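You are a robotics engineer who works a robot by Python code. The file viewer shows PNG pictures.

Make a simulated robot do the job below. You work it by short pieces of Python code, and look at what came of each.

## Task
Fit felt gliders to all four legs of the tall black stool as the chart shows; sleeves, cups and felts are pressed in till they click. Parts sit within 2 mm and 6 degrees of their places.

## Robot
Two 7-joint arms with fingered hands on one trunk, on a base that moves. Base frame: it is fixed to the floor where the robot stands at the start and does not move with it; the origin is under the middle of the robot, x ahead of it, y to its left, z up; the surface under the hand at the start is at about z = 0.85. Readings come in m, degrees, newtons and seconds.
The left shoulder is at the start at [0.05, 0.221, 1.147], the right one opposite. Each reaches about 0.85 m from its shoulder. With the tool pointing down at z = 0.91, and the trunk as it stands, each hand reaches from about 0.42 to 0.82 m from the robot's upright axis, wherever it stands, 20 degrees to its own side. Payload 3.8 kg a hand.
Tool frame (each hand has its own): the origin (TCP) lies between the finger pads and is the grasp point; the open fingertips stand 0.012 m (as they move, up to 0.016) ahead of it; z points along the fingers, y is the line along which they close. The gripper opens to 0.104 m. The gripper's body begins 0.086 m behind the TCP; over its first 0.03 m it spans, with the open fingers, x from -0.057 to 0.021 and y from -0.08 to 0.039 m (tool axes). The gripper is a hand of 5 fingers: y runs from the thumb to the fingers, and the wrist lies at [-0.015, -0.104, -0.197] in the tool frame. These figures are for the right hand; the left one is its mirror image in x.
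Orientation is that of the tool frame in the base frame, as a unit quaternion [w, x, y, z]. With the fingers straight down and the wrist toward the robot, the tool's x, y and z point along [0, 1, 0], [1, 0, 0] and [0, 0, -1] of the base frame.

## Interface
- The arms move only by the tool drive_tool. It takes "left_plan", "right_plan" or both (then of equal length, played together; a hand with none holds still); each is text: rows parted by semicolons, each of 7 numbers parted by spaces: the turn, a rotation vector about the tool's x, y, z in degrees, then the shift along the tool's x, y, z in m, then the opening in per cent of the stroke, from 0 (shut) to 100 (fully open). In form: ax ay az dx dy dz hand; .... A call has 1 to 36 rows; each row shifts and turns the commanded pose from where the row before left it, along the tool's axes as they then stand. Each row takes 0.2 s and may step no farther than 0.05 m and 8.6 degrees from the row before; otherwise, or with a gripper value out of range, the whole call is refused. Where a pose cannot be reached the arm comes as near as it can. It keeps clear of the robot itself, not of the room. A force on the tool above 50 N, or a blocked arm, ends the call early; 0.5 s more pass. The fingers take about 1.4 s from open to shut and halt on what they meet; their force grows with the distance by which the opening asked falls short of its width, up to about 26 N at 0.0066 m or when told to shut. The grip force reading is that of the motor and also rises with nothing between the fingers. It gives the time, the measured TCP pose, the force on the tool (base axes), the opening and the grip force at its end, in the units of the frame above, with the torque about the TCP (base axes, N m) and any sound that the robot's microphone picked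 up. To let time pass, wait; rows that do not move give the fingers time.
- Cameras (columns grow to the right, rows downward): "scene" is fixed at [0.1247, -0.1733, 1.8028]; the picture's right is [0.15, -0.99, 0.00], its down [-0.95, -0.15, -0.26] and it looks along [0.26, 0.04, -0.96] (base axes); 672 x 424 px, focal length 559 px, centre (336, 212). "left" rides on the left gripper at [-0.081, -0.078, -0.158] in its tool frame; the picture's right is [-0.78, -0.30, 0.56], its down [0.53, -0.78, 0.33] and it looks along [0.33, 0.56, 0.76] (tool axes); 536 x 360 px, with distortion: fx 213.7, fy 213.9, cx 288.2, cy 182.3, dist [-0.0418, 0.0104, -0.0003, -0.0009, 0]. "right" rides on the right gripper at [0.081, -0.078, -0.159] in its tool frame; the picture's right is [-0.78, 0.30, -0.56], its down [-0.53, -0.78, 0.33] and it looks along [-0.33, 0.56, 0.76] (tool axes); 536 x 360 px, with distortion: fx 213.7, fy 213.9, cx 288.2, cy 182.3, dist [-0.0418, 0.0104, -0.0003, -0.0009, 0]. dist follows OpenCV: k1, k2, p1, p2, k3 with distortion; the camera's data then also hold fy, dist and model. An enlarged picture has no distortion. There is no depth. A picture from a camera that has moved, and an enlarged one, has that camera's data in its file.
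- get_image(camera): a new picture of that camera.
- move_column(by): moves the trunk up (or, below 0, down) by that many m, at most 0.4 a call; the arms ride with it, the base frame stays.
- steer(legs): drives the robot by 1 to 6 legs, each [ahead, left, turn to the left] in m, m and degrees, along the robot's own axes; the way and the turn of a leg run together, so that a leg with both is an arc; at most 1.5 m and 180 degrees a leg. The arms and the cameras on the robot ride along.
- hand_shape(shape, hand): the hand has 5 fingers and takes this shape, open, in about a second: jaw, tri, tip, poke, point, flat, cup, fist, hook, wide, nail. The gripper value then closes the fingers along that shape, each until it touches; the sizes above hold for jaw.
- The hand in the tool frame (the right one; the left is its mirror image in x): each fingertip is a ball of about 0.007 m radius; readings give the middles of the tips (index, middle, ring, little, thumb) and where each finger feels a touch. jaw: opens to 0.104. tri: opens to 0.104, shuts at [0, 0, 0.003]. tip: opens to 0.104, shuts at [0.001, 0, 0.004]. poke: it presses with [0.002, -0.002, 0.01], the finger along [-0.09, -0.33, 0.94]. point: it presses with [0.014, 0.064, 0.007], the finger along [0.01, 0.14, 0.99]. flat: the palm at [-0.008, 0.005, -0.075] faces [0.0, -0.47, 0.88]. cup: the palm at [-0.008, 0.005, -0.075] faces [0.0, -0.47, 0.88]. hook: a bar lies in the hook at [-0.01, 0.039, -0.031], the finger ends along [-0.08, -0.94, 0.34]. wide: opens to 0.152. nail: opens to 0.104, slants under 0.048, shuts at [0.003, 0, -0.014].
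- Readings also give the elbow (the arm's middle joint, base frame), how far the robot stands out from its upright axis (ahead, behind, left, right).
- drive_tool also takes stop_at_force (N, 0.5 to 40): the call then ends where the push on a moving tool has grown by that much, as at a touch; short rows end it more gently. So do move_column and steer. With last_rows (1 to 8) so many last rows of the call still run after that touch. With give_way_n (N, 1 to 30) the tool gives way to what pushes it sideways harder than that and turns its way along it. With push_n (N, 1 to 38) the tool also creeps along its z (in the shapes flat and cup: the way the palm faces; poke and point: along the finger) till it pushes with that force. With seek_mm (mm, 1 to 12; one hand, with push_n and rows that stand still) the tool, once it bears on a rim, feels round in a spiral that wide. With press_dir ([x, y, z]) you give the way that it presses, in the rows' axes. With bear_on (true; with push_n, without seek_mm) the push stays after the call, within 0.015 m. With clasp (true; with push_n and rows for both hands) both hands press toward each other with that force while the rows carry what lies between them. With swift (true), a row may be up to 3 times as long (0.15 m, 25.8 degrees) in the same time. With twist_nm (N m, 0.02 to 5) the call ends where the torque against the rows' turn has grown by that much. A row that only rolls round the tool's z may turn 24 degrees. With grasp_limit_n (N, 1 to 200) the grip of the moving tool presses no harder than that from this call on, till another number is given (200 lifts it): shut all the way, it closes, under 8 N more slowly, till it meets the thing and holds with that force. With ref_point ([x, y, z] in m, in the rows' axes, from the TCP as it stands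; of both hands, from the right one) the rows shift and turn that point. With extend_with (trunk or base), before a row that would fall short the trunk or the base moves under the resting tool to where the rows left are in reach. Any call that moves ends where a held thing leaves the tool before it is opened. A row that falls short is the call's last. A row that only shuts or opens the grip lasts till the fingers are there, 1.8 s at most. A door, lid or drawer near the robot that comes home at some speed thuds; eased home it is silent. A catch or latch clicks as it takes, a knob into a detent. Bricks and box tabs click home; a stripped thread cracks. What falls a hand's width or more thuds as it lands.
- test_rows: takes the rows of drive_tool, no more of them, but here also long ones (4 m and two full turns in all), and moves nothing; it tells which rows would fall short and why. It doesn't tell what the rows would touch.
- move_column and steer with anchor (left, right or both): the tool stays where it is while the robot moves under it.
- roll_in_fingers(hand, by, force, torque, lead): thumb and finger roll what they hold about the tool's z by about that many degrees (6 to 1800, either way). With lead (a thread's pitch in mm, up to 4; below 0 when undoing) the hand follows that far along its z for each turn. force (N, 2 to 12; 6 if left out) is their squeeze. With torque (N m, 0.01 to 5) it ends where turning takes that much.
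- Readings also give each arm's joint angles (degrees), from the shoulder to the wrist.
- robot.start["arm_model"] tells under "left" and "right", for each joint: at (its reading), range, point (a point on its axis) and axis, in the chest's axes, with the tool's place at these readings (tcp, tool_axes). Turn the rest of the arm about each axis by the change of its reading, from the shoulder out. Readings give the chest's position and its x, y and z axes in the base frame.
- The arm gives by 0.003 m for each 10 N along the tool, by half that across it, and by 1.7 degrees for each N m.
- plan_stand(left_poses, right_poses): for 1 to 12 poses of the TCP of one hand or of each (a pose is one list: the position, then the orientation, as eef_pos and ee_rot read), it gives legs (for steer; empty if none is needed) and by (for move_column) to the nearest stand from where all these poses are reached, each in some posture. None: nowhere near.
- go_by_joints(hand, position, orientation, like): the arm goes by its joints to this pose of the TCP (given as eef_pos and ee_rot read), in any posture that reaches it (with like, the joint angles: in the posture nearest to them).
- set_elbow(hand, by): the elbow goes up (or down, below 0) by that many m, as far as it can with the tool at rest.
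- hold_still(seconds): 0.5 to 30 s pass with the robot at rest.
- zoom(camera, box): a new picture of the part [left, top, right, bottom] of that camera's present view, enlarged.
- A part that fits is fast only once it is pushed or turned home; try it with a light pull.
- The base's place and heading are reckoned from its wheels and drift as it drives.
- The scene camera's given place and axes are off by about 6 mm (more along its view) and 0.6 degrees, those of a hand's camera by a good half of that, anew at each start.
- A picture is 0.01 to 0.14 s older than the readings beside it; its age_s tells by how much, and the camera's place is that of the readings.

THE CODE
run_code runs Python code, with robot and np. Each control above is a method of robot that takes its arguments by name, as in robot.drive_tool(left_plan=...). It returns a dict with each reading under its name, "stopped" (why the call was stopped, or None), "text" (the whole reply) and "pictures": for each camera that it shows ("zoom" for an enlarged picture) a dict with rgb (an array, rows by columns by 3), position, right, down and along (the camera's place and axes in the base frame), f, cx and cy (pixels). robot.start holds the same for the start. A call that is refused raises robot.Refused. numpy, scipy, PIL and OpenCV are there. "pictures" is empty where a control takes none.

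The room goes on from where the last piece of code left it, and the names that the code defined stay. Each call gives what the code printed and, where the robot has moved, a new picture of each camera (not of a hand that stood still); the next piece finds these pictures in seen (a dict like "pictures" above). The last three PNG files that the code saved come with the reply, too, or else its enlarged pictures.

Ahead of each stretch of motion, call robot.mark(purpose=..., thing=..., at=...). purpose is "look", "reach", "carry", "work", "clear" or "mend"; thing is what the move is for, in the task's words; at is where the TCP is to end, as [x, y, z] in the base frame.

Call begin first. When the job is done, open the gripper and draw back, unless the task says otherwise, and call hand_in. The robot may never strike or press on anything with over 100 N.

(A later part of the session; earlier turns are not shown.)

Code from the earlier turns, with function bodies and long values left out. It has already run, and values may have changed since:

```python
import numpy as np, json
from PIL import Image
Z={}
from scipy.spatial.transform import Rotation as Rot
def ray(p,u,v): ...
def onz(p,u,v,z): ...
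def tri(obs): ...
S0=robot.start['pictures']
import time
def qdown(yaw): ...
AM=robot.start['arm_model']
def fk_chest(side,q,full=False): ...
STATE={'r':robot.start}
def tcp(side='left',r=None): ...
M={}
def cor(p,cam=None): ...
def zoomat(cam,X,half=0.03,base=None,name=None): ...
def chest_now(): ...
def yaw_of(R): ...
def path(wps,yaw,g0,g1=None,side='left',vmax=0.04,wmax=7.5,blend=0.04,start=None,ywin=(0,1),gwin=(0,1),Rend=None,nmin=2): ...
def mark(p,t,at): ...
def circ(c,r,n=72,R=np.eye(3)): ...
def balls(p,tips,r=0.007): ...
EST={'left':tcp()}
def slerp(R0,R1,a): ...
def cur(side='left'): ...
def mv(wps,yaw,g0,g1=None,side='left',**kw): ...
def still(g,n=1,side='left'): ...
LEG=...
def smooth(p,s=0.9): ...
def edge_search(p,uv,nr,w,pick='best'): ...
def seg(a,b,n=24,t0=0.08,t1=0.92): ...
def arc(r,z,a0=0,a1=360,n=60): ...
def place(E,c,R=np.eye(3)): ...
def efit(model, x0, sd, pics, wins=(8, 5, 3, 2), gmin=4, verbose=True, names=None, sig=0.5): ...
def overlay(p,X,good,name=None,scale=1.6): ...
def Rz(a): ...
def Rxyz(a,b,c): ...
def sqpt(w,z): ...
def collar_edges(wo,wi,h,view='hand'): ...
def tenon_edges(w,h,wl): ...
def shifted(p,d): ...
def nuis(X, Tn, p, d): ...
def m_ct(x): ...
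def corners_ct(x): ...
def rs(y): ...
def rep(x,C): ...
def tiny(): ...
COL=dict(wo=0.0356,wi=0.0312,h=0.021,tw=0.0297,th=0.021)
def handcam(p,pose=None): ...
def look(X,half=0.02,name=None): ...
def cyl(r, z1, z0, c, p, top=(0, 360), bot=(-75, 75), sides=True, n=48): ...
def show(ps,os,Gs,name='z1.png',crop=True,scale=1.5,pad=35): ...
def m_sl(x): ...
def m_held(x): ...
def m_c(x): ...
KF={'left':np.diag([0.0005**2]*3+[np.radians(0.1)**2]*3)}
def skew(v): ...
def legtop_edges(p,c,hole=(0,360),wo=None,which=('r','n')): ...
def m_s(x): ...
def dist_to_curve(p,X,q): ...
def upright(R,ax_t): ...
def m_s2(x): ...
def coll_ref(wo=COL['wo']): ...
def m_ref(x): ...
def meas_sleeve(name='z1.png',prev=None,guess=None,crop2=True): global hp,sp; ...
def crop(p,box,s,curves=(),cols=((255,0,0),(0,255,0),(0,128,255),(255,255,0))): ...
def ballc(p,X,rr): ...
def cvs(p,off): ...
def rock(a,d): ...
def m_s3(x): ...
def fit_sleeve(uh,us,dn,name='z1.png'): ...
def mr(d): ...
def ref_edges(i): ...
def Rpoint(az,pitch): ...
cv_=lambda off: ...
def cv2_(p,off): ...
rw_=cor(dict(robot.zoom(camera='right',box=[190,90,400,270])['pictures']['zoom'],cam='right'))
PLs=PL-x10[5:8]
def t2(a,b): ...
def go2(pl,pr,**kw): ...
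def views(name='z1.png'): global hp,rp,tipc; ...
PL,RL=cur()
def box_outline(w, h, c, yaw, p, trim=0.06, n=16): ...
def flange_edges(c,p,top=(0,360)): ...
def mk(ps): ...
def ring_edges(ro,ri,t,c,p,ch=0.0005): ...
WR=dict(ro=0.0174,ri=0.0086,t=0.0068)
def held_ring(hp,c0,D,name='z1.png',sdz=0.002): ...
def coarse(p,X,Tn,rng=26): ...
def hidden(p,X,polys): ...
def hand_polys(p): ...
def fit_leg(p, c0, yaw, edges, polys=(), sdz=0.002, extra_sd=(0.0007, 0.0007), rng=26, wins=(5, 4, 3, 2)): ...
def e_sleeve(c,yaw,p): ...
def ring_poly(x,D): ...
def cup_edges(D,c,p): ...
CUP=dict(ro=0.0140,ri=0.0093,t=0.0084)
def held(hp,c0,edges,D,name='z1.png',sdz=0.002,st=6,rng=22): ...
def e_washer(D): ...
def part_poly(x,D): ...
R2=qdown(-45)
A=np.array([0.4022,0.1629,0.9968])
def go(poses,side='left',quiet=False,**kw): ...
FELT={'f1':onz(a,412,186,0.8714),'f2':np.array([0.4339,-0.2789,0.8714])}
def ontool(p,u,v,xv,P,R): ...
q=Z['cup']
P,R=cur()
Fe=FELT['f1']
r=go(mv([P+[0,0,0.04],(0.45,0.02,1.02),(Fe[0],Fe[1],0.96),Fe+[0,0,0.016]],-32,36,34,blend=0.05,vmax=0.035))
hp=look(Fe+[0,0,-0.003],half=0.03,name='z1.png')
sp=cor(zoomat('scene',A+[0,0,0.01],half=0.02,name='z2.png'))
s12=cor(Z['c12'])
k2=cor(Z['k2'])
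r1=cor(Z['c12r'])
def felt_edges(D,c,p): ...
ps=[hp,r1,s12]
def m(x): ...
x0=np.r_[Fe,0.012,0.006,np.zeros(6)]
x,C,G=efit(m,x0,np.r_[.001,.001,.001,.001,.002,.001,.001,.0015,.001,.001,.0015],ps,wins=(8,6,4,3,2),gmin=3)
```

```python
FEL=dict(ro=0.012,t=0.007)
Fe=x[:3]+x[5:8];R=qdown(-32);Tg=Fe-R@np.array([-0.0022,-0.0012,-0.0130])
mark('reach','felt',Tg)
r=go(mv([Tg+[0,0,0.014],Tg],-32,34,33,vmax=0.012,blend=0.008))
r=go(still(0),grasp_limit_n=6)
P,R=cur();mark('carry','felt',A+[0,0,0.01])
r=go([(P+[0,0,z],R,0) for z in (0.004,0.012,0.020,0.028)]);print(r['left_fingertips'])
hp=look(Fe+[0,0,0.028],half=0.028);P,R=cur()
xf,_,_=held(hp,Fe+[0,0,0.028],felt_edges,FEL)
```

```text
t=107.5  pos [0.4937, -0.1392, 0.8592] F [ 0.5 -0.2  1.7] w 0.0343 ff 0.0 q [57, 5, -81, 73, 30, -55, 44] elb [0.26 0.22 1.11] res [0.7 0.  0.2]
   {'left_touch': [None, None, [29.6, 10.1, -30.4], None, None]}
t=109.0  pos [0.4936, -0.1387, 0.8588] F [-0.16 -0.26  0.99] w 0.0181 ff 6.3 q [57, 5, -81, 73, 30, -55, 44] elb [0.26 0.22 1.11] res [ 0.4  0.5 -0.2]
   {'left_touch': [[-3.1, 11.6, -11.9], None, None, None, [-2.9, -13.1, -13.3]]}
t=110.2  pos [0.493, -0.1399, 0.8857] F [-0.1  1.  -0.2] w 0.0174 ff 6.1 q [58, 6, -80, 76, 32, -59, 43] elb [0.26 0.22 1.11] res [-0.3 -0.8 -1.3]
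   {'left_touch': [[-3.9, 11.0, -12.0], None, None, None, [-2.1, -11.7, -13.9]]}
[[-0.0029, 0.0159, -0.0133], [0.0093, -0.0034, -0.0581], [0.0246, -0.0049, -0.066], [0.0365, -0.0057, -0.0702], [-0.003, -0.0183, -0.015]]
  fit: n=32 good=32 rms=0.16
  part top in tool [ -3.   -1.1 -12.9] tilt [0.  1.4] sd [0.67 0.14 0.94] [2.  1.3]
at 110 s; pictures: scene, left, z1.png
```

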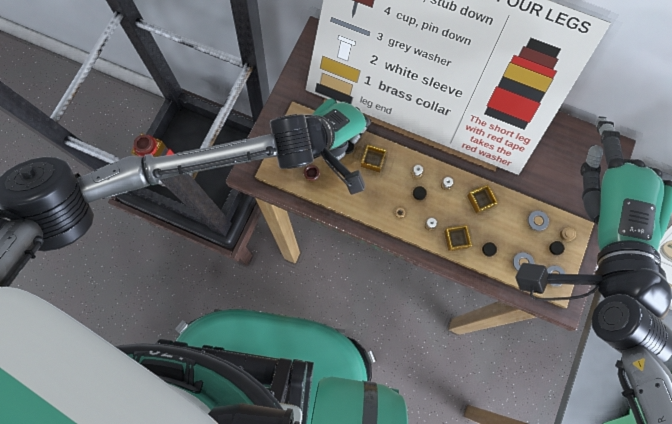

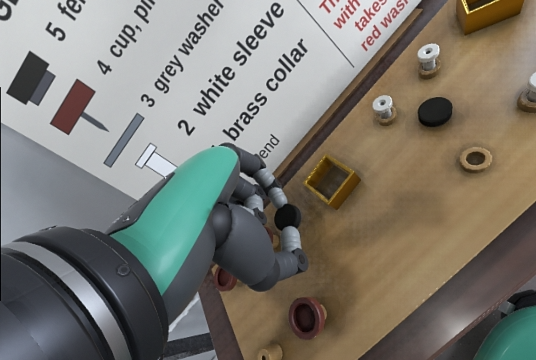

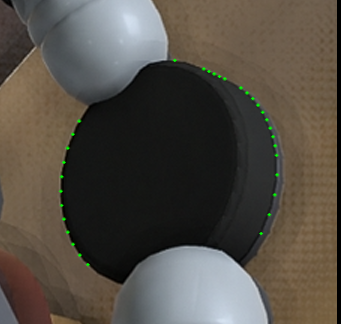

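```python
def e_cup(tw):
    def f(c,yaw,p):
        h=tw+CUP['t'];cc=c+[0,0,h]
        Eb=[(X+[0,0,h],T) for X,T in cup_edges(CUP,cc,p)[:3]]
        return box_outline(COL['wo'],0.021,c,yaw,p,n=22),Eb
    return f
P,R=cur();ft=R.T@(xf[:3]-P);A=np.array([0.4016,0.1628,0.9968])
Tg=A+[0,0,0.0068+0.0084+0.030+FEL['t']]-R2@ft
mark('carry','felt',Tg-[0,0,0.030])
r=go(mv([(P[0],P[1],0.99),(0.43,0.08,1.055),Tg+[0,0,0.015],Tg],-45,0,blend=0.05,vmax=0.035));print(r['left_fingertips'])
hp=look(A+[0,0,0.028],half=0.04);P,R=cur()
xf,oc,gc=held(hp,P+R@ft,felt_edges,FEL,name=None)
ax,xl,o,g=fit_leg(hp,A,-14,e_cup(0.0068),[part_poly(xf,FEL)])
show([hp],[(np.r_[o[0],oc[0]],)],[np.r_[g,gc]],scale=1.6,pad=30)
rp=cor(zoomat('scene',[0.49,-0.1,0.88],half=0.02,name='z2.png'))
```

```text
t=113.7  pos [0.4033, 0.1641, 1.0364] F [ 0.5  0.5 -0.6] w 0.0174 ff 6.3 q [55, 72, -58, 129, 74, -57, 9] elb [0.12 0.49 1.22] res [-1.2 -0.   0.3]
   {'left_touch': [[-3.1, 11.9, -11.9], None, None, None, [-1.7, -12.0, -14.2]]}
[[-0.0029, 0.0159, -0.0133], [0.0093, -0.0034, -0.0581], [0.0246, -0.0049, -0.066], [0.0365, -0.0057, -0.0702], [-0.003, -0.0183, -0.015]]
  fit: n=31 good=31 rms=0.19
  part top in tool [ -3.7  -1.9 -13.2] tilt [ 1.6 -3.3] sd [0.66 0.24 0.99] [2.9 1.9]
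  fit: n=122 good=105 rms=0.26
  leg axis [0.4035 0.164  0.9968] yaw -14.2 outline off [-0.7 -0. ] sd [0.29 0.07 0.64] coarse [1.1 1.1 0. ] 3.0
at 114 s; pictures: scene, left, z1.png, z2.png
```

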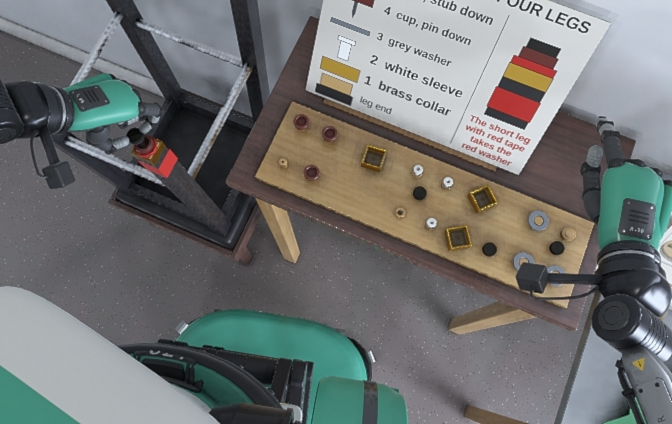

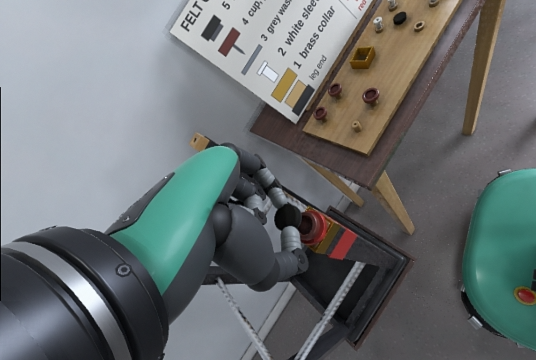

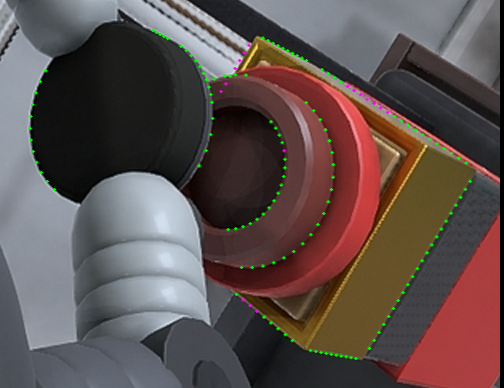

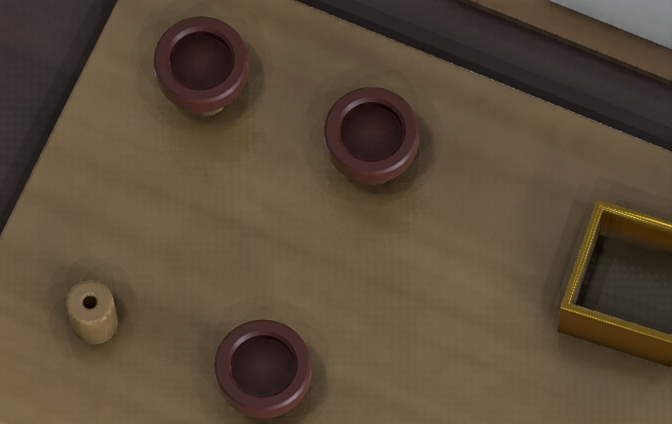

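```python
A0=LEG['A']
def m(x):
    c=np.r_[A0[:2]+x[1:3],A0[2]+x[0]];a_=place(cup_edges(CUP,c,sp)[:3],c)
    b_=place(ring_edges(WR['ro'],WR['ri'],WR['t'],c,sp)[1:2],np.r_[A0[:2]+x[1:3],A0[2]+x[3]]);return [(np.r_[a_[0],b_[0]],np.r_[a_[1],b_[1]])]
x,C,G=efit(m,[0.0165,0,0,0.0072],[.002,.0001,.0001,.001],[sp],wins=(6,4,3,2),gmin=3);rep(x,C)
hst=x[0]
ax,xl,o,g=fit_leg(hp,A,-14,e_cup(hst-CUP['t']),[part_poly(xf,FEL)])
P,R=cur();print((R.T@(xf[:3]-P)*1e3),ft*1e3);tiny()
```

```text
fit: n=79 good=68 rms=0.53
[ 0.0171 -0.      0.      0.0072]
[0.0003 0.0001 0.0001 0.0003]
  fit: n=121 good=104 rms=0.34
  leg axis [0.4026 0.164  0.9966] yaw -14.3 outline off [0.3 0. ] sd [0.3  0.07 0.67] coarse [0.7 1.3 0. ] 3.4
[ -3.6934  -1.9185 -13.1964] [ -2.9547  -1.0853 -12.8898]
at 114 s; pictures: none, as the robot has not moved
```

```python
P,R=cur();Rs=Rxyz(xf[3]*0.5,xf[4]*0.5,0);fb=xf[:3]-Rxyz(xf[3],xf[4],0)@[0,0,0.0035]-Rs@[0,0,0.004]
d=ax+[0,0,hst]-fb;print('shift',d*1e3);Tg=P+d
mark('work','felt',Tg)
pp=[(Tg+[0,0,z],R,0) for z in (0.023,0.018,0.013,0.008,0.005,0.003,0.001,-0.001,-0.003,-0.005)]
r=go(pp,stop_at_force=9);print('above seat',(tcp()[0][2]-Tg[2])*1e3,r['left_fingertips'])
hp=look(A+[0,0,0.015],half=0.03,name='z1.png')
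```

```text
shift [  2.3414   1.0433 -28.2027]
t=116.5 STOP stopped in row 10 (left hand): the force on the tool changed pos [0.4068, 0.1632, 1.0063] F [ 0.2 -0.2  2.4] w 0.0179 ff 6.0 q [53, 72, -61, 127, 70, -52, 9] elb [0.12 0.49 1.21] res [ 0.6 -1.9  3.3]
   {'left_touch': [[-3.9, 10.3, -9.7], None, None, None, [-3.1, -12.2, -14.4]], 'heard': 'snap'}
above seat -1.7222023065368575 [[-0.0029, 0.0159, -0.0136], [0.0093, -0.0034, -0.0581], [0.0246, -0.0049, -0.066], [0.0365, -0.0057, -0.0702], [-0.003, -0.0183, -0.015]]
at 117 s; pictures: scene, left, z1.png
```

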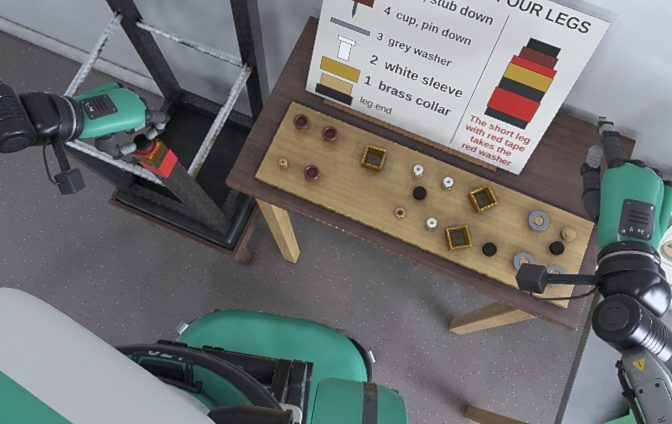

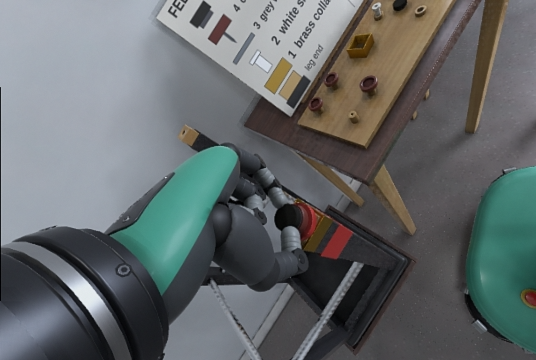

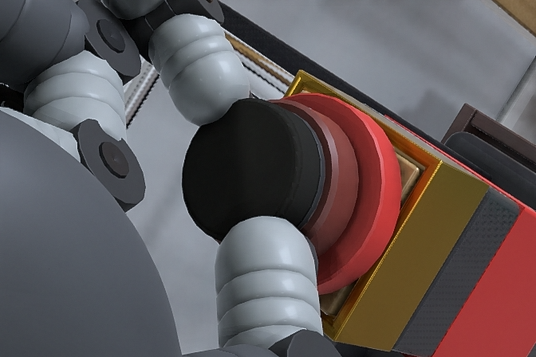

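```python
P,R=cur();mark('work','felt',P+[0,0,0.002])
r=go([(P+[0,0,z],R,0) for z in (0.0018,0.0034,0.0034,0.0034)])
if r['left_mean force'][2]<-1.2:
    P,R=cur();mark('clear','felt',P+[0,0,0.06])
    r=go([(P-[0,0,0.001],R,26),(P,R,34),(P+[0,0,0.006],R,36),(P+[0,0,0.025],R,38),(P+[0,0,0.05],R,40),(P+[0,0,0.06],R,40)])
hp=look(A+[0,0,0.012],half=0.03);sp=cor(zoomat('scene',A+[0,0,0.01],half=0.02))
def m(x):
    c=np.r_[x[:3]];return [place(felt_edges(FEL,c,sp)[:4],c)]
x,C,G=efit(m,np.r_[A0[:2],A0[2]+0.0171+0.008],[.0001,.0001,.002],[sp],wins=(6,4,3,2),gmin=3);print('felt top over leg end',x[2]-A0[2],x[:2]-A0[:2])
Image.fromarray(np.hstack([crop(hp,(60,0,480,357),1.187),crop(sp,(150,0,550,424),1,[m(x)[0][0]])])).save('z1.png')
```

```text
t=117.4  pos [0.4061, 0.1641, 1.0083] F [-0.05 -0.37 -4.01] w 0.017 ff 5.9 q [53, 72, -61, 127, 70, -53, 9] elb [0.12 0.49 1.21] res [-0.3 -0.5 -0.7]
   {'left_touch': [[-2.3, 10.1, -11.8], None, None, None, [-2.6, -12.9, -13.0]]}
t=120.9  pos [0.4055, 0.1654, 1.0692] F [-0.3 -1.3  0.1] w 0.0423 ff 0.0 q [58, 72, -56, 129, 78, -61, 9] elb [0.12 0.49 1.23] res [-0.9  0.8  0.2]
  fit: n=47 good=36 rms=0.51
felt top over leg end 0.025072075086995937 [ 0. -0.]
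at 121 s; pictures: scene, left, z1.png
```

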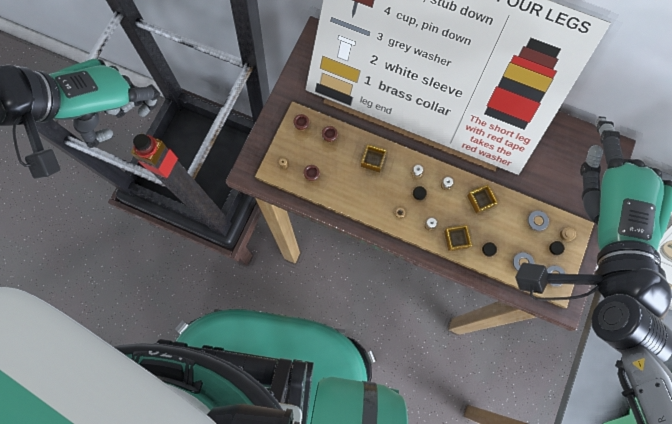

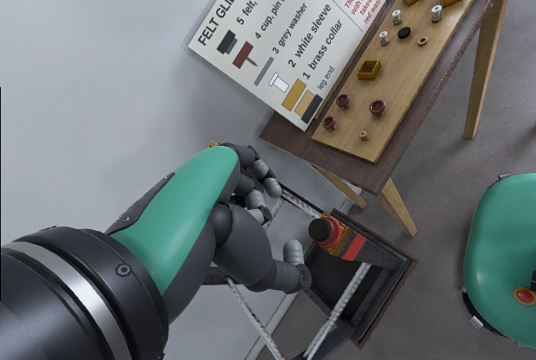

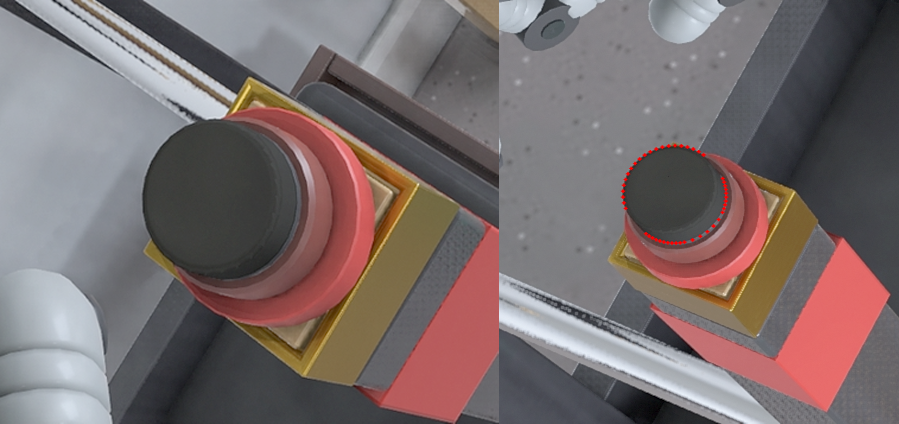

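```python
def sim(poses,q,ch,side='left',wgt=None,k0=0.0,sub=2):
    lo,hi=np.array(AM[side]['range']).T;q=np.array(q,float);out=[];Wm=np.ones(7) if wgt is None else np.array(wgt)
    for P,R,*_ in poses:
        Pc=ch[1].T@(np.array(P)-ch[0]);Rc=ch[1].T@R
        for it in range(25):
            p,r,pts,axs=fk_chest(side,q,True);e=np.r_[Pc-p,0.3*Rot.from_matrix(Rc@r.T).as_rotvec()]
            if np.linalg.norm(e)<3e-4:break
            J=np.r_[np.cross(axs,p-pts).T,0.3*axs.T];act=Wm.copy()
            for _ in range(3):
                dq=np.degrees((act[:,None]*J.T)@np.linalg.solve((J*act)@J.T+2e-4*np.eye(6),e));bad=((q<=lo+1)&(dq<0))|((q>=hi-1)&(dq>0))
                if not bad.any():break
                act[bad]=0
            dq*=min(1,3/max(1e-9,abs(dq).max()));q=np.clip(q+dq,lo+1,hi-1)
        p,r,pts,axs=fk_chest(side,q,True);out.append((q.copy(),pts@ch[1].T+ch[0],float(np.linalg.norm(e))))
    return out
ch=chest_now()
def tst(q,P0,y0,wps,y1,obs):
    pp=path(wps,y1,0,start=(np.array(P0),qdown(y0)),blend=0.05);o=sim(pp,q,ch);print(o[-1][0].round(),o[-1][1][3].round(2),'seen',obs)
tst([58,6,-80,76,32,-59,43],(0.493,-0.14,0.886),-32,[(0.493,-0.14,0.99),(0.43,0.08,1.055),(0.404,0.164,1.05),(0.404,0.164,1.036)],-45,'55,72,-58,129,74,-57,9')
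tst([55,72,-65,127,69,-52,10],(0.405,0.164,1.003),-45,[(0.405,0.164,1.04),(0.45,0.02,1.02),(0.488,-0.141,0.96),(0.488,-0.141,0.888)],-32,'58,6,-80,78,31,-60,44')
tst([57,72,-68,126,69,-50,10],(0.405,0.164,0.994),-45,[(0.405,0.164,1.035),(0.451,0,1.0),(0.451,-0.033,0.95),(0.451,-0.033,0.9)],-25,'55,27,-80,103,28,-66,53')
tst([40.6,8.1,-63.7,87.2,34.8,-60.9,5.2],(0.422,-0.144,0.877),-58,[(0.4223,-0.1442,0.98),(0.405,0.08,1.06),(0.4035,0.162,1.055),(0.4035,0.162,1.04)],-14.8,'24,50,-26,136,41,-87,37')
tst([18.1,50.9,-28.6,133.9,33.9,-80.2,37.4],(0.404,0.161,0.99),-14,[(0.404,0.161,1.05),(0.40,0.05,1.06),(0.394,-0.249,0.98),(0.394,-0.249,0.915)],-45,'61,-7,-86,77,34,-62,44')
tst([64.1,9.7,-27.4,94.9,20.9,-112.6,30.3],(0.553,0.093,1.209),0,[(0.4225,-0.141,1.0),(0.4225,-0.141,0.925)],-57.6,'44,9,-62,93,36,-68,7')
tiny()
```

```text
[ 56.  72. -59. 128.  74. -56.   9.] [0.12 0.49 1.22] seen 55,72,-58,129,74,-57,9
[ 58.   6. -80.  77.  31. -59.  44.] [0.27 0.22 1.12] seen 58,6,-80,78,31,-60,44
[ 55.  27. -80. 103.  27. -66.  54.] [0.24 0.33 1.12] seen 55,27,-80,103,28,-66,53
[ 23.  49. -25. 136.  40. -88.  36.] [0.12 0.43 1.1 ] seen 24,50,-26,136,41,-87,37
[ 46. -10. -71.  77.  20. -68.  31.] [0.22 0.14 1.08] seen 61,-7,-86,77,34,-62,44
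[ 36.   5. -54.  92.  31. -71.   1.] [0.2  0.22 1.04] seen 44,9,-62,93,36,-68,7
at 121 s; pictures: none, as the robot has not moved
```

```python
sc=cor(dict(seen['scene'],cam='scene'))
print('pods',[onz(sc,*q,0.2)[:2] for q in [(177,330),(183,321),(215,310),(260,312),(300,320),(340,333),(372,350),(375,362)]])
nv=np.array([np.cos(np.radians(-14.7)),np.sin(np.radians(-14.7))]);tv=np.array([-nv[1],nv[0]])
LEG['B']=np.array([0.7215,0.0785,0.9986]);LEG['C']=np.array([0.486,0.4815,0.9986]);LEG['D']=np.array([0.805,0.398,0.9986])
def segd(p,a,b):
    t=np.clip((p-a)@(b-a)/((b-a)@(b-a)),0,1);return np.linalg.norm(p-a-t*(b-a))
def base_clear(x,y,h):
    R=Rz(h)[:2,:2];cs=[(np.array([x,y])+R@np.array(c),r) for c,r in [((0.13,0.22),0.09),((0.13,-0.22),0.09),((0.14,0.13),0.1),((0.14,0),0.1),((0.14,-0.13),0.1),((0,0.17),0.1),((-0.1,0.12),0.1)]]
    a=np.array([0.372,0.16]);d=[segd(c,a,a+tv*0.42)-r for c,r in cs]
    d+=[np.linalg.norm(c-np.array(o))-r-0.025 for c,r in cs for o in [(0.435,0.02),(0.29,-0.52),(0.065,-0.589)]]
    return min(d)
def arm_clear(pts,P=None,R=None,skip=None):
    S=[(pts[1]+(pts[3]-pts[1])*t,0.06) for t in (0.3,0.6)]+[(pts[3],0.075),(pts[3]+(pts[5]-pts[3])*0.2,0.055)]+[(pts[3]+(pts[5]-pts[3])*t,0.04) for t in (0.35,0.5,0.65,0.8)]+[(pts[5],0.06)]
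    if P is not None: S+=[(P+R@np.array([-0.081,-0.078,-0.158]),0.04),(P+R@np.array([0,-0.05,-0.14]),0.055),(P+R@np.array([0.015,-0.015,-0.08]),0.055)]
    best=(9,None)
    for k,L in LEG.items():
        for i,(c,r) in enumerate(S):
            if k==skip and i>=9: continue
            hd=max(0,np.hypot(*(c-L)[:2])-0.022);d=np.hypot(hd,max(0,c[2]-1.023))-r
            if d<best[0]:best=(d,k+str(i))
    return best
CHN=(np.array([-0.0203,0,1.2735]),Rot.from_euler('y',2,degrees=True).as_matrix())
def chest2(x,y,h,dz=0):
    a=dz/-0.1215;c=CHN[0]+a*np.array([0.0313,0,-0.1215])*np.array([1 if dz<0 else 0.3,1,1]);Rp=Rot.from_euler('y',max(0,2+6.1*a),degrees=True).as_matrix()
    return Rz(h)@c+[x,y,0],Rz(h)@Rp
KEY=[('w3',(0.324,-0.518,0.862),(-60,-75,-90)),('w1',(0.42,-0.488,0.862),(-55,-70,-85)),('f4',(0.372,-0.521,0.858),(-60,-75,-90)),('c3',(0.4385,-0.386,0.877),(-58,)),('c1',(0.485,-0.19,0.877),(-10,-100)),('cup4',(0.4365,-0.087,0.873),(-20,-45,-70)),('cup1',(0.527,-0.054,0.873),(-20,-45,-70)),('D',(0.805,0.398,1.04),(-14.7,)),('Dr',(0.805,0.398,1.04),(20,)),('B',(0.7215,0.0785,1.0),(-14.7,)),('C',(0.486,0.4815,1.0),(-14.7,20,75.3))]
def stretch(P,yaw,ch):
    w=np.array(P)+qdown(yaw)@np.array([0.015,-0.104,-0.197]);s=ch[1]@np.array([0.0397,0.2212,0])+ch[0];return np.linalg.norm(w-s)
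for h in (-30,-38,-45,-52):
  for t0 in (-0.04,0.0,0.04):
    n0=max(n for n in np.arange(-0.05,0.12,0.005) if base_clear(*(nv*n+tv*t0),h)>0.035);xy=nv*n0+tv*t0;ch=chest2(*xy,h)
    print(h,t0,xy.round(3),{k:round(min(stretch(P,y,ch) for y in ys),3) for k,P,ys in KEY if k in('w3','w1','f4','c3','D','Dr','cup4','C')})
tiny()
```

```text
pods [array([0.148 , 0.2764]), array([0.1749, 0.2652]), array([0.2187, 0.1822]), array([0.2325, 0.0549]), array([ 0.2277, -0.0611]), array([ 0.2092, -0.1783]), array([ 0.1768, -0.2735]), array([ 0.146 , -0.2861])]
-30 -0.04 [ 0.062 -0.058] {'w3': np.float64(0.591), 'w1': np.float64(0.59), 'f4': np.float64(0.606), 'c3': np.float64(0.503), 'cup4': np.float64(0.301), 'D': np.float64(0.608), 'Dr': np.float64(0.572), 'C': np.float64(0.372)}
-30 0.0 [ 0.029 -0.008] {'w3': np.float64(0.644), 'w1': np.float64(0.644), 'f4': np.float64(0.66), 'c3': np.float64(0.559), 'cup4': np.float64(0.346), 'D': np.float64(0.613), 'Dr': np.float64(0.583), 'C': np.float64(0.365)}
-30 0.04 [0.02  0.036] {'w3': np.float64(0.687), 'w1': np.float64(0.686), 'f4': np.float64(0.702), 'c3': np.float64(0.599), 'cup4': np.float64(0.375), 'D': np.float64(0.604), 'Dr': np.float64(0.578), 'C': np.float64(0.346)}
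-38 -0.04 [ 0.048 -0.054] {'w3': np.float64(0.575), 'w1': np.float64(0.573), 'f4': np.float64(0.59), 'c3': np.float64(0.486), 'cup4': np.float64(0.288), 'D': np.float64(0.608), 'Dr': np.float64(0.571), 'C': np.float64(0.377)}
-38 0.0 [ 0.034 -0.009] {'w3': np.float64(0.619), 'w1': np.float64(0.617), 'f4': np.float64(0.634), 'c3': np.float64(0.529), 'cup4': np.float64(0.317), 'D': np.float64(0.597), 'Dr': np.float64(0.564), 'C': np.float64(0.356)}
-38 0.04 [0.01  0.039] {'w3': np.float64(0.668), 'w1': np.float64(0.667), 'f4': np.float64(0.683), 'c3': np.float64(0.579), 'cup4': np.float64(0.357), 'D': np.float64(0.597), 'Dr': np.float64(0.569), 'C': np.float64(0.346)}
-45 -0.04 [ 0.033 -0.05 ] {'w3': np.float64(0.56), 'w1': np.float64(0.558), 'f4': np.float64(0.575), 'c3': np.float64(0.472), 'cup4': np.float64(0.278), 'D': np.float64(0.613), 'Dr': np.float64(0.575), 'C': np.float64(0.386)}
-45 0.0 [ 0.039 -0.01 ] {'w3': np.float64(0.595), 'w1': np.float64(0.591), 'f4': np.float64(0.61), 'c3': np.float64(0.503), 'cup4': np.float64(0.294), 'D': np.float64(0.587), 'Dr': np.float64(0.551), 'C': np.float64(0.354)}
-45 0.04 [0.01  0.039] {'w3': np.float64(0.646), 'w1': np.float64(0.643), 'f4': np.float64(0.661), 'c3': np.float64(0.555), 'cup4': np.float64(0.335), 'D': np.float64(0.588), 'Dr': np.float64(0.558), 'C': np.float64(0.342)}
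-52 -0.04 [ 0.033 -0.05 ] {'w3': np.float64(0.537), 'w1': np.float64(0.534), 'f4': np.float64(0.552), 'c3': np.float64(0.448), 'cup4': np.float64(0.261), 'D': np.float64(0.613), 'Dr': np.float64(0.572), 'C': np.float64(0.394)}
-52 0.0 [ 0.029 -0.008] {'w3': np.float64(0.577), 'w1': np.float64(0.572), 'f4': np.float64(0.591), 'c3': np.float64(0.484), 'cup4': np.float64(0.282), 'D': np.float64(0.592), 'Dr': np.float64(0.555), 'C': np.float64(0.364)}
-52 0.04 [0.034 0.032] {'w3': np.float64(0.612), 'w1': np.float64(0.606), 'f4': np.float64(0.626), 'c3': np.float64(0.516), 'cup4': np.float64(0.298), 'D': np.float64(0.566), 'Dr': np.float64(0.532), 'C': np.float64(0.331)}
at 121 s; pictures: none, as the robot has not moved
```

```python
def trip(P0,y0,P1,y1,zt=1.065):
    P0=np.array(P0,float);P1=np.array(P1,float)
    if P0[2]<0.96:  # tray to leg
        u=(P1-P0)[:2];u=u/np.linalg.norm(u);L=np.linalg.norm((P1-P0)[:2])
        mid=np.r_[P0[:2]+u*min(0.22,L*0.55),zt]
        return [np.r_[P0[:2],0.98],mid,np.r_[P1[:2],max(zt,P1[2]+0.012)],P1]
    u=(P0-P1)[:2];u=u/np.linalg.norm(u);L=np.linalg.norm((P1-P0)[:2])
    return [np.r_[P0[:2],zt],np.r_[P1[:2]+u*min(0.22,L*0.55),zt],np.r_[P1[:2],0.98],P1]
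SEQ=[((0.363,-0.351,0.877),-72,'B',-14.7),((0.485,-0.19,0.877),-10,'D',-14.7),((0.4385,-0.386,0.877),-58,'C',-14.7),
 ((0.471,-0.27,0.87),-45,'B',-10),((0.457,-0.324,0.87),-55,'D',15),((0.38,-0.303,0.87),-60,'C',20),
 ((0.42,-0.488,0.86),-70,'B',-10),((0.337,-0.463,0.86),-70,'D',15),((0.324,-0.518,0.86),-75,'C',20),
 ((0.513,-0.108,0.873),-35,'B',-10),((0.527,-0.054,0.873),-30,'D',15),((0.4365,-0.087,0.873),-40,'C',20),
 ((0.434,-0.279,0.858),-55,'B',-10),((0.3525,-0.408,0.858),-70,'D',15),((0.372,-0.521,0.858),-75,'C',20)]
def simall(x,y,h,dz,q,SEQ=SEQ,verbose=True):
    ch=chest2(x,y,h,dz);p,r_=fk_chest('left',q);P=ch[1]@p+ch[0];R=ch[1]@r_;yaw=yaw_of(R);worst=(9,);
    for k,(Pp,yp,lg,yl) in enumerate(SEQ):
        w=[np.r_[Pp[:2],0.98],np.array(Pp)] if k==0 else trip(P,yaw,Pp,yp)
        p1=path(w,yp,0,start=(P,qdown(yaw)),blend=0.06);o1=sim(p1,q,ch);q=o1[-1][0]
        P=LEG[lg]+[0,0,-0.003];p2=path(trip(Pp,yp,P,yl),yl,0,start=(np.array(Pp),qdown(yp)),blend=0.06);o2=sim(p2,q,ch);q=o2[-1][0];yaw=yl
        cl=min(arm_clear(o[1],pp[0],pp[1],skip=lg) for o,pp in zip(o1+o2,p1+p2));qs=np.array([o[0] for o in o1+o2]);lo,hi=np.array(AM['left']['range']).T
        mg=np.minimum(qs-lo,hi-qs).min(0)
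        if verbose: print(k,lg,'clear %.3f %s'%cl,'err %.4f'%max(o[2] for o in o1+o2),'minmargin j%d %.0f'%(mg.argmin()+1,mg.min()),'pick',o1[-1][0].round().astype(int),o1[-1][1][3].round(2),'leg',q.round().astype(int),o2[-1][1][3].round(2))
t=time.time();simall(0.03,-0.015,-50,0,STATE['r']['left_joint angles']);print(time.time()-t,base_clear(0.03,-0.015,-50));tiny()
```

```text
0 B clear 0.043 A2 err 0.0003 minmargin j4 13 pick [ 48  36 -72 103  28 -61  48] [0.45 0.06 1.1 ] leg [ 45 109 -67 106  64 -38  56] [0.41 0.32 1.33]
1 D clear 0.007 B11 err 0.0003 minmargin j4 7 pick [ 39  54 -66 117  18 -90 100] [0.46 0.16 1.13] leg [  83  104 -107   43  136  -44  -43] [0.41 0.33 1.27]
2 C clear 0.008 D11 err 0.1416 minmargin j1 1 pick [ 51  31 -69  89  27 -62  52] [0.44 0.03 1.11] leg [ 169  146  -57   86   33 -114  -66] [0.31 0.28 1.05]
3 B clear 0.007 C11 err 0.1145 minmargin j1 1 pick [ 101   40 -138  109   33  -49  108] [0.5  0.04 1.29] leg [ 142  118 -136  107   47  -67   40] [0.38 0.33 1.17]
4 D clear 0.007 B11 err 0.0003 minmargin j3 1 pick [ 100   32 -136  100   37  -41   99] [0.48 0.   1.29] leg [ 145  120 -116   61   51  -61   11] [0.38 0.33 1.17]
5 C clear 0.008 D11 err 0.1969 minmargin j1 1 pick [ 100   31 -136  111   30  -48  106] [ 0.48 -0.    1.29] leg [ 169  146  -60   93   22 -109  -35] [0.31 0.28 1.05]
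6 B clear 0.008 C11 err 0.1708 minmargin j1 1 pick [-65 146  39 104  44 -22  87] [0.48 0.02 1.35] leg [-42  63  46 107  48 -65  42] [0.38 0.33 1.18]
7 D clear 0.007 B11 err 0.1694 minmargin j1 1 pick [-65 146  41 112  38 -27  94] [0.48 0.02 1.35] leg [-41  62  64  61  56 -58  13] [0.37 0.34 1.18]
8 C clear 0.007 D11 err 0.2102 minmargin j1 1 pick [-65 146  43 110  42 -22  86] [0.48 0.02 1.35] leg [-54   3  94 112  60 -70   0] [0.09 0.33 1.11]
9 B clear 0.008 C11 err 0.0502 minmargin j4 1 pick [-13  65 -15 126  18 -62  65] [0.41 0.29 1.14] leg [-31  58  41 107  44 -71  36] [0.37 0.32 1.14]
10 D clear 0.007 B11 err 0.0002 minmargin j4 4 pick [-34  57   7 129  17 -61  58] [0.36 0.32 1.13] leg [-35  60  64  61  51 -61  11] [0.38 0.33 1.17]
11 C clear 0.007 D11 err 0.0897 minmargin j4 1 pick [-31  58  -7 138   8 -64  61] [0.36 0.32 1.12] leg [-21  10 109 112  38 -93 -20] [0.2  0.25 1.02]
12 B clear -0.062 A2 err 0.0857 minmargin j4 1 pick [ 13  31 -33 110  11 -69  36] [0.36 0.14 1.02] leg [ -9  40  39 107  30 -83  20] [0.36 0.25 1.06]
13 D clear -0.034 A2 err 0.0003 minmargin j4 5 pick [ 32  15 -50  89  15 -65  30] [0.36 0.02 1.03] leg [-12  55  66  61  34 -69   2] [0.39 0.29 1.13]
14 C clear -0.035 A2 err 0.1009 minmargin j4 1 pick [ 51  -3 -50  48  24 -51  17] [ 0.33 -0.09  1.1 ] leg [-20  10 109 112  38 -93 -20] [0.2  0.25 1.01]
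6.143053770065308 0.03806018482745773
at 121 s; pictures: none, as the robot has not moved
```

```python
def arm_clear(pts,P=None,R=None,skip=None):
    S=[(pts[1]+(pts[3]-pts[1])*t,0.06) for t in (0.3,0.6)]+[(pts[3],0.075),(pts[3]+(pts[5]-pts[3])*0.2,0.055)]+[(pts[3]+(pts[5]-pts[3])*t,0.04) for t in (0.35,0.5,0.65,0.8)]+[(pts[5],0.06)]
    if P is not None: S+=[(P+R@np.array([-0.081,-0.078,-0.158]),0.04),(P+R@np.array([0,-0.05,-0.14]),0.055),(P+R@np.array([0.015,-0.015,-0.08]),0.05),(P+R@np.array([0,0,-0.02]),0.04)]
    best=(9,None)
    for k,L in LEG.items():
        for i,(c,r) in enumerate(S):
            if i>=9 and np.hypot(*(P-L)[:2])<0.03: continue
            hd=max(0,np.hypot(*(c-L)[:2])-0.022);d=np.hypot(hd,max(0,c[2]-1.023))-r
            if d<best[0]:best=(d,k+str(i))
    return best
SEQ_BC=[((0.363,-0.351,0.877),-72,'C',-14.7),((0.4385,-0.386,0.877),-58,'B',-14.7),
 ((0.38,-0.303,0.87),-55,'C',0),((0.457,-0.324,0.87),-50,'B',-14.7),
 ((0.324,-0.518,0.86),-70,'C',0),((0.42,-0.488,0.86),-65,'B',-14.7),
 ((0.4365,-0.087,0.873),-30,'C',0),((0.513,-0.108,0.873),-30,'B',-14.7),
 ((0.3525,-0.408,0.858),-65,'C',0),((0.372,-0.521,0.858),-70,'B',-14.7)]
SEQ_D=[((0.485,-0.19,0.877),-10,'D',-14.7),((0.471,-0.27,0.87),-40,'D',10),((0.337,-0.463,0.86),-70,'D',10),((0.527,-0.054,0.873),-25,'D',10),((0.434,-0.279,0.858),-45,'D',10)]
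q0=STATE['r']['left_joint angles']
for x,y,h in [(0.03,-0.14,-15),(0.0,-0.12,-25)]:
    print(x,y,h,round(base_clear(x,y,h),3));simall(x,y,h,0,q0,SEQ_BC)
for x,y,h in [(0.03,0.0,-42)]:
    print(x,y,h,round(base_clear(x,y,h),3));simall(x,y,h,0,[60,60,-75,100,60,-55,20],SEQ_D)
tiny()
```

```text
0.03 -0.14 -15 0.091
0 C clear 0.024 A12 err 0.0081 minmargin j4 1 pick [ 52  20 -82 101  37 -56  26] [0.34 0.08 1.09] leg [ 75 109 -95  71 135 -47 -57] [0.12 0.36 1.29]
1 B clear 0.034 B12 err 0.0003 minmargin j4 6 pick [ 56  11 -80  84  35 -55  34] [0.34 0.03 1.1 ] leg [ 59  57 -54  76  62 -57  16] [0.32 0.25 1.19]
2 C clear 0.016 A2 err 0.0178 minmargin j4 1 pick [ 49  27 -83 108  25 -61  45] [0.33 0.12 1.09] leg [ 78 113 -97  80 118 -38 -32] [0.1  0.36 1.29]
3 B clear 0.032 B12 err 0.0003 minmargin j4 6 pick [ 59  22 -86  93  33 -55  46] [0.36 0.09 1.12] leg [ 67  59 -66  76  66 -53  18] [0.32 0.25 1.21]
4 C clear 0.023 A12 err 0.0284 minmargin j4 1 pick [ 61 -15 -94  61  41 -47  35] [ 0.3  -0.09  1.13] leg [  98  114 -106   80  106  -45  -28] [0.09 0.36 1.25]
5 B clear 0.033 B12 err 0.0003 minmargin j4 3 pick [  70  -11 -101   55   56  -39   32] [ 0.33 -0.08  1.16] leg [ 83  61 -90  76  75 -46  22] [0.33 0.26 1.24]
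6 C clear 0.028 A12 err 0.0008 minmargin j4 1 pick [  67   64 -103  127   20  -53   74] [0.3  0.28 1.2 ] leg [  94  114 -104   80  108  -44  -28] [0.09 0.36 1.26]
7 B clear 0.031 B12 err 0.0002 minmargin j4 12 pick [ 68  56 -98 112  31 -48  65] [0.33 0.24 1.19] leg [ 82  61 -89  76  74 -46  21] [0.33 0.26 1.24]
8 C clear 0.023 A12 err 0.0226 minmargin j4 1 pick [  71    6 -105   89   38  -47   54] [0.37 0.   1.16] leg [ 111  116 -111   80   98  -50  -26] [0.08 0.36 1.23]
9 B clear 0.028 A12 err 0.0089 minmargin j4 1 pick [  74  -19 -111   51   65  -34   32] [ 0.32 -0.11  1.18] leg [  94   60 -107   76   81  -41   23] [0.33 0.25 1.27]
0.0 -0.12 -25 0.103
0 C clear 0.024 A12 err 0.0120 minmargin j4 1 pick [ 51  27 -78 101  37 -55  28] [0.35 0.08 1.1 ] leg [  86  120 -103   73  129  -48  -54] [0.11 0.37 1.28]
1 B clear 0.034 B12 err 0.0003 minmargin j4 5 pick [ 56  19 -77  84  36 -55  36] [0.35 0.04 1.11] leg [ 56  68 -55  77  66 -53  20] [0.33 0.26 1.21]
2 C clear 0.018 A2 err 0.0219 minmargin j4 1 pick [ 49  34 -79 108  25 -61  49] [0.34 0.12 1.1 ] leg [  88  125 -102   81  112  -41  -29] [0.09 0.37 1.27]
3 B clear 0.032 B12 err 0.0003 minmargin j4 4 pick [ 62  30 -87  93  34 -53  52] [0.37 0.09 1.14] leg [ 68  70 -72  77  70 -49  22] [0.33 0.26 1.23]
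4 C clear 0.023 A12 err 0.0323 minmargin j4 1 pick [ 64  -8 -93  61  43 -46  37] [ 0.31 -0.1   1.14] leg [ 109  128 -106   81   95  -52  -25] [0.08 0.36 1.22]
5 B clear 0.033 B12 err 0.0003 minmargin j4 2 pick [  75   -3 -105   55   61  -36   36] [ 0.34 -0.08  1.18] leg [  91   71 -101   77   78  -43   24] [0.34 0.26 1.26]
6 C clear 0.028 A12 err 0.0053 minmargin j4 1 pick [  77   71 -114  127   18  -51   83] [0.33 0.27 1.23] leg [ 106  127 -105   81   98  -50  -25] [0.08 0.36 1.23]
7 B clear 0.031 B12 err 0.0003 minmargin j4 11 pick [  77   64 -109  113   30  -45   74] [0.35 0.24 1.22] leg [  90   71 -101   77   78  -43   25] [0.34 0.26 1.26]
8 C clear 0.023 A12 err 0.0262 minmargin j4 1 pick [  77   13 -109   89   39  -44   62] [ 0.38 -0.01  1.19] leg [ 122  130 -107   81   85  -60  -25] [0.09 0.35 1.18]
9 B clear 0.028 A12 err 0.0128 minmargin j4 1 pick [  79  -12 -116   50   72  -31   36] [ 0.32 -0.12  1.2 ] leg [ 107   68 -123   77   84  -37   26] [0.34 0.26 1.29]
0.03 0.0 -42 0.039
0 D clear 0.021 A2 err 0.0003 minmargin j4 14 pick [ 49  43 -74 108  19 -89  96] [0.44 0.16 1.12] leg [ 63  94 -84  45 129 -42 -35] [0.4  0.36 1.27]
1 D clear 0.018 A2 err 0.0003 minmargin j4 17 pick [ 51  36 -74  99  22 -69  69] [0.44 0.13 1.11] leg [ 52  98 -75  60  96 -36  18] [0.38 0.37 1.29]
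2 D clear 0.033 D12 err 0.0003 minmargin j4 14 pick [ 59  -1 -79  60  33 -52  41] [ 0.36 -0.04  1.12] leg [ 50  98 -73  60  97 -36  18] [0.38 0.37 1.29]
3 D clear 0.033 D12 err 0.0002 minmargin j4 10 pick [ 36  74 -68 123  21 -61  84] [0.43 0.31 1.19] leg [ 48  98 -72  60  97 -35  18] [0.39 0.37 1.29]
4 D clear -0.001 A2 err 0.0003 minmargin j4 13 pick [ 47  34 -73 100  19 -69  66] [0.42 0.13 1.09] leg [ 46  98 -71  60  98 -35  18] [0.39 0.37 1.29]
at 121 s; pictures: none, as the robot has not moved
```

```python
rn=cor(dict(robot.get_image(camera='right')['pictures']['right'],cam='right'));Image.fromarray(robot.zoom(camera='right',box=[270,260,420,360])['pictures']['zoom']['rgb']).save('z1.png')
R1w=cor(M['R1']);r1raw={k:M['R1'][k] for k in ['position','right','down','along']};r1raw.update(f=213.7,fy=213.9,cx=288.2,cy=182.3,dist=S0['right']['dist'],cam='right')
print('chart2 top left',tri([(rn,345,285),(cor(r1raw),357,293)]),'bottom left',onz(sc,614,285,0.85),onz(sc,614,285,0.78))
def arcpath(P0,P1,sh,zt=1.07,rmin=0.44):
    # over the legs at height zt, round the shoulder
    P0=np.array(P0,float);P1=np.array(P1,float);rev=P0[2]>0.96
    T,L=(P1,P0) if rev else (P0,P1)
    D=np.linalg.norm((L-T)[:2]);pts=[np.r_[T[:2],0.975]]
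    s1=min(0.45,0.22/D)
    for s in ([s1,0.55,0.78] if D>0.7 else [s1,0.72]):
        q=T[:2]+(L-T)[:2]*s;v=q-sh;rr=np.linalg.norm(v);q=sh+v*max(1,rmin/rr);pts.append(np.r_[q,zt-0.012*(s==s1)])
    pts.append(np.r_[L[:2],max(zt-0.01,L[2]+0.012)])
    return (pts[::-1] if rev else pts)+[P1]
def simall(x,y,h,dz,q,SEQ,verbose=True):
    ch=chest2(x,y,h,dz);p,r_=fk_chest('left',q);P=ch[1]@p+ch[0];R=ch[1]@r_;yaw=yaw_of(R);sh=(ch[1]@np.array([0.0397,0.2212,0])+ch[0])[:2]
    for k,(Pp,yp,lg,yl) in enumerate(SEQ):
        w=[np.r_[Pp[:2],0.98],np.array(Pp)] if k==0 else arcpath(P,Pp,sh)
        p1=path(w,yp,0,start=(P,qdown(yaw)),blend=0.07);o1=sim(p1,q,ch);q=o1[-1][0]
        P=LEG[lg]+[0,0,-0.003];p2=path(arcpath(Pp,P,sh),yl,0,start=(np.array(Pp),qdown(yp)),blend=0.07);o2=sim(p2,q,ch);q=o2[-1][0];yaw=yl
        cl=min(arm_clear(o[1],pp[0],pp[1]) for o,pp in zip(o1+o2,p1+p2));qs=np.array([o[0] for o in o1+o2]);lo,hi=np.array(AM['left']['range']).T
        mg=np.minimum(qs-lo,hi-qs).min(0)
        if verbose: print(k,lg,'clear %.3f %s'%cl,'err %.4f'%max(o[2] for o in o1+o2),'j%d %.0f'%(mg.argmin()+1,mg.min()),len(p2),'pick',o1[-1][0].round().astype(int),o1[-1][1][3].round(2),'leg',q.round().astype(int),o2[-1][1][3].round(2))
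    return q
qq=simall(0.03,-0.13,-15,0,q0,SEQ_BC)
```

```text
chart2 top left (array([ 0.4839, -0.7016,  1.0421]), [0.001439179478513414, 0.0014391794785135355]) bottom left [ 0.327  -0.6292  0.85  ] [ 0.3416 -0.6625  0.78  ]
0 C clear 0.032 A2 err 0.0003 j4 15 28 pick [ 53  18 -82  99  37 -56  26] [0.34 0.08 1.09] leg [ 68 110 -91  74 138 -44 -57] [0.12 0.37 1.3 ]
1 B clear 0.033 C12 err 0.0002 j4 16 20 pick [ 53   9 -77  82  33 -57  31] [0.33 0.03 1.09] leg [ 55  54 -48  76  58 -59  16] [0.32 0.25 1.17]
2 C clear 0.013 A2 err 0.0002 j4 16 27 pick [ 46  25 -79 107  24 -63  42] [0.32 0.12 1.08] leg [ 64 113 -89  82 126 -33 -33] [0.1  0.37 1.31]
3 B clear 0.026 A2 err 0.0003 j4 16 19 pick [ 48  18 -72  91  28 -60  36] [0.33 0.09 1.08] leg [ 53  52 -44  76  56 -61  15] [0.32 0.25 1.17]
4 C clear 0.034 B12 err 0.0003 j2 5 33 pick [ 53 -18 -84  57  34 -51  26] [ 0.28 -0.09  1.11] leg [ 61 113 -88  82 128 -33 -35] [0.11 0.37 1.32]
5 B clear 0.033 C12 err 0.0003 j2 9 23 pick [ 55 -14 -75  51  37 -48  17] [ 0.3  -0.08  1.11] leg [ 52  52 -41  76  55 -62  14] [0.32 0.24 1.16]
6 C clear 0.034 B12 err 0.0003 j4 7 21 pick [ 24  58 -57 126  19 -60  53] [0.24 0.29 1.12] leg [ 62 113 -88  82 128 -33 -34] [0.1  0.37 1.32]
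7 B clear 0.033 B12 err 0.0003 j4 18 14 pick [ 31  49 -54 111  27 -59  42] [0.27 0.24 1.1 ] leg [ 51  51 -39  76  54 -62  13] [0.32 0.24 1.16]
8 C clear 0.024 A2 err 0.0002 j4 13 30 pick [ 47   5 -79  87  27 -59  31] [0.31 0.02 1.07] leg [ 59 113 -87  82 130 -32 -35] [0.11 0.37 1.32]
9 B clear 0.026 A2 err 0.0003 j2 2 24 pick [ 53 -21 -76  46  37 -47  14] [ 0.27 -0.1   1.11] leg [ 50  50 -37  76  53 -63  13] [0.32 0.24 1.15]
at 121 s; pictures: z1.png
```

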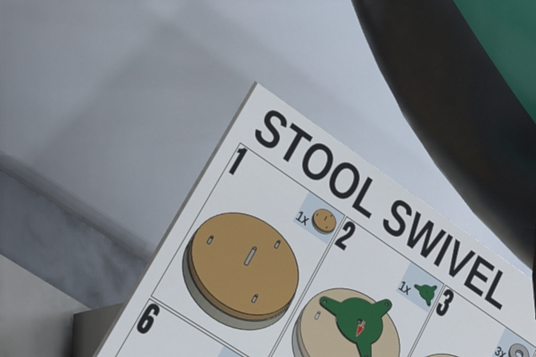

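```python
def after_base(r,h0):
    STATE['r']=r;dh=r['robot x, y, heading'][2]-h0
    P,R=tcp();EST['left']=(P,slerp(Rz(dh)@cur()[1],R,0.4));KF['left']=np.diag([0.0007**2]*3+[np.radians(0.15)**2]*3)
    EST['right']=tcp('right')
    print(r['stopped'],r['robot x, y, heading'],P,yaw_of(cur()[1]),r['left_joint angles'],r['chest position'],r['stands out'],r.get('heard'))
COLS={'c1':(np.array([0.4849,-0.1898,0.882]),-9.9),'c3':(np.array([0.4383,-0.3864,0.882]),32.2),'c4':(np.array([0.363,-0.3511,0.882]),17.7)}
c34=cor(Z['c34']);s12=cor(Z['c12'])
for k,p in (('c1',s12),('c3',c34),('c4',c34)):
    c,yw=COLS[k];E=box_outline(COL['wo'],0.021,c,yw,p)
    x,C,G=efit(lambda x:[place(E,x[:3],Rz(x[3]))],np.r_[c,yw],[.002,.002,.0003,2],[p],wins=(8,5,3,2),gmin=3);COLS[k]=(x[:3],x[3]);print(k,x)
mark('reach','brass collar',COLS['c4'][0]+[0,0,-0.004])
r=robot.steer(legs=[[0.02,-0.16,-15]]);after_base(r,0.0)
```

```text
fit: n=84 good=72 rms=0.44
c1 [ 0.4842 -0.1904  0.882  -9.9901]
  fit: n=84 good=45 rms=0.62
c3 [ 0.4389 -0.3874  0.882  32.9856]
  fit: n=84 good=63 rms=0.47
c4 [ 0.3626 -0.3522  0.882  17.7816]
None [0.0008, -0.1609, -15.0] [ 0.4332 -0.1067  1.0704] -59.85029210232032 [58.7, 72.1, -55.9, 128.6, 77.9, -61.2, 9.3] [-0.021, -0.1534, 1.2757] [0.466, 0.353, 0.565, 0.519] None
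at 123 s; pictures: scene, right, left
```

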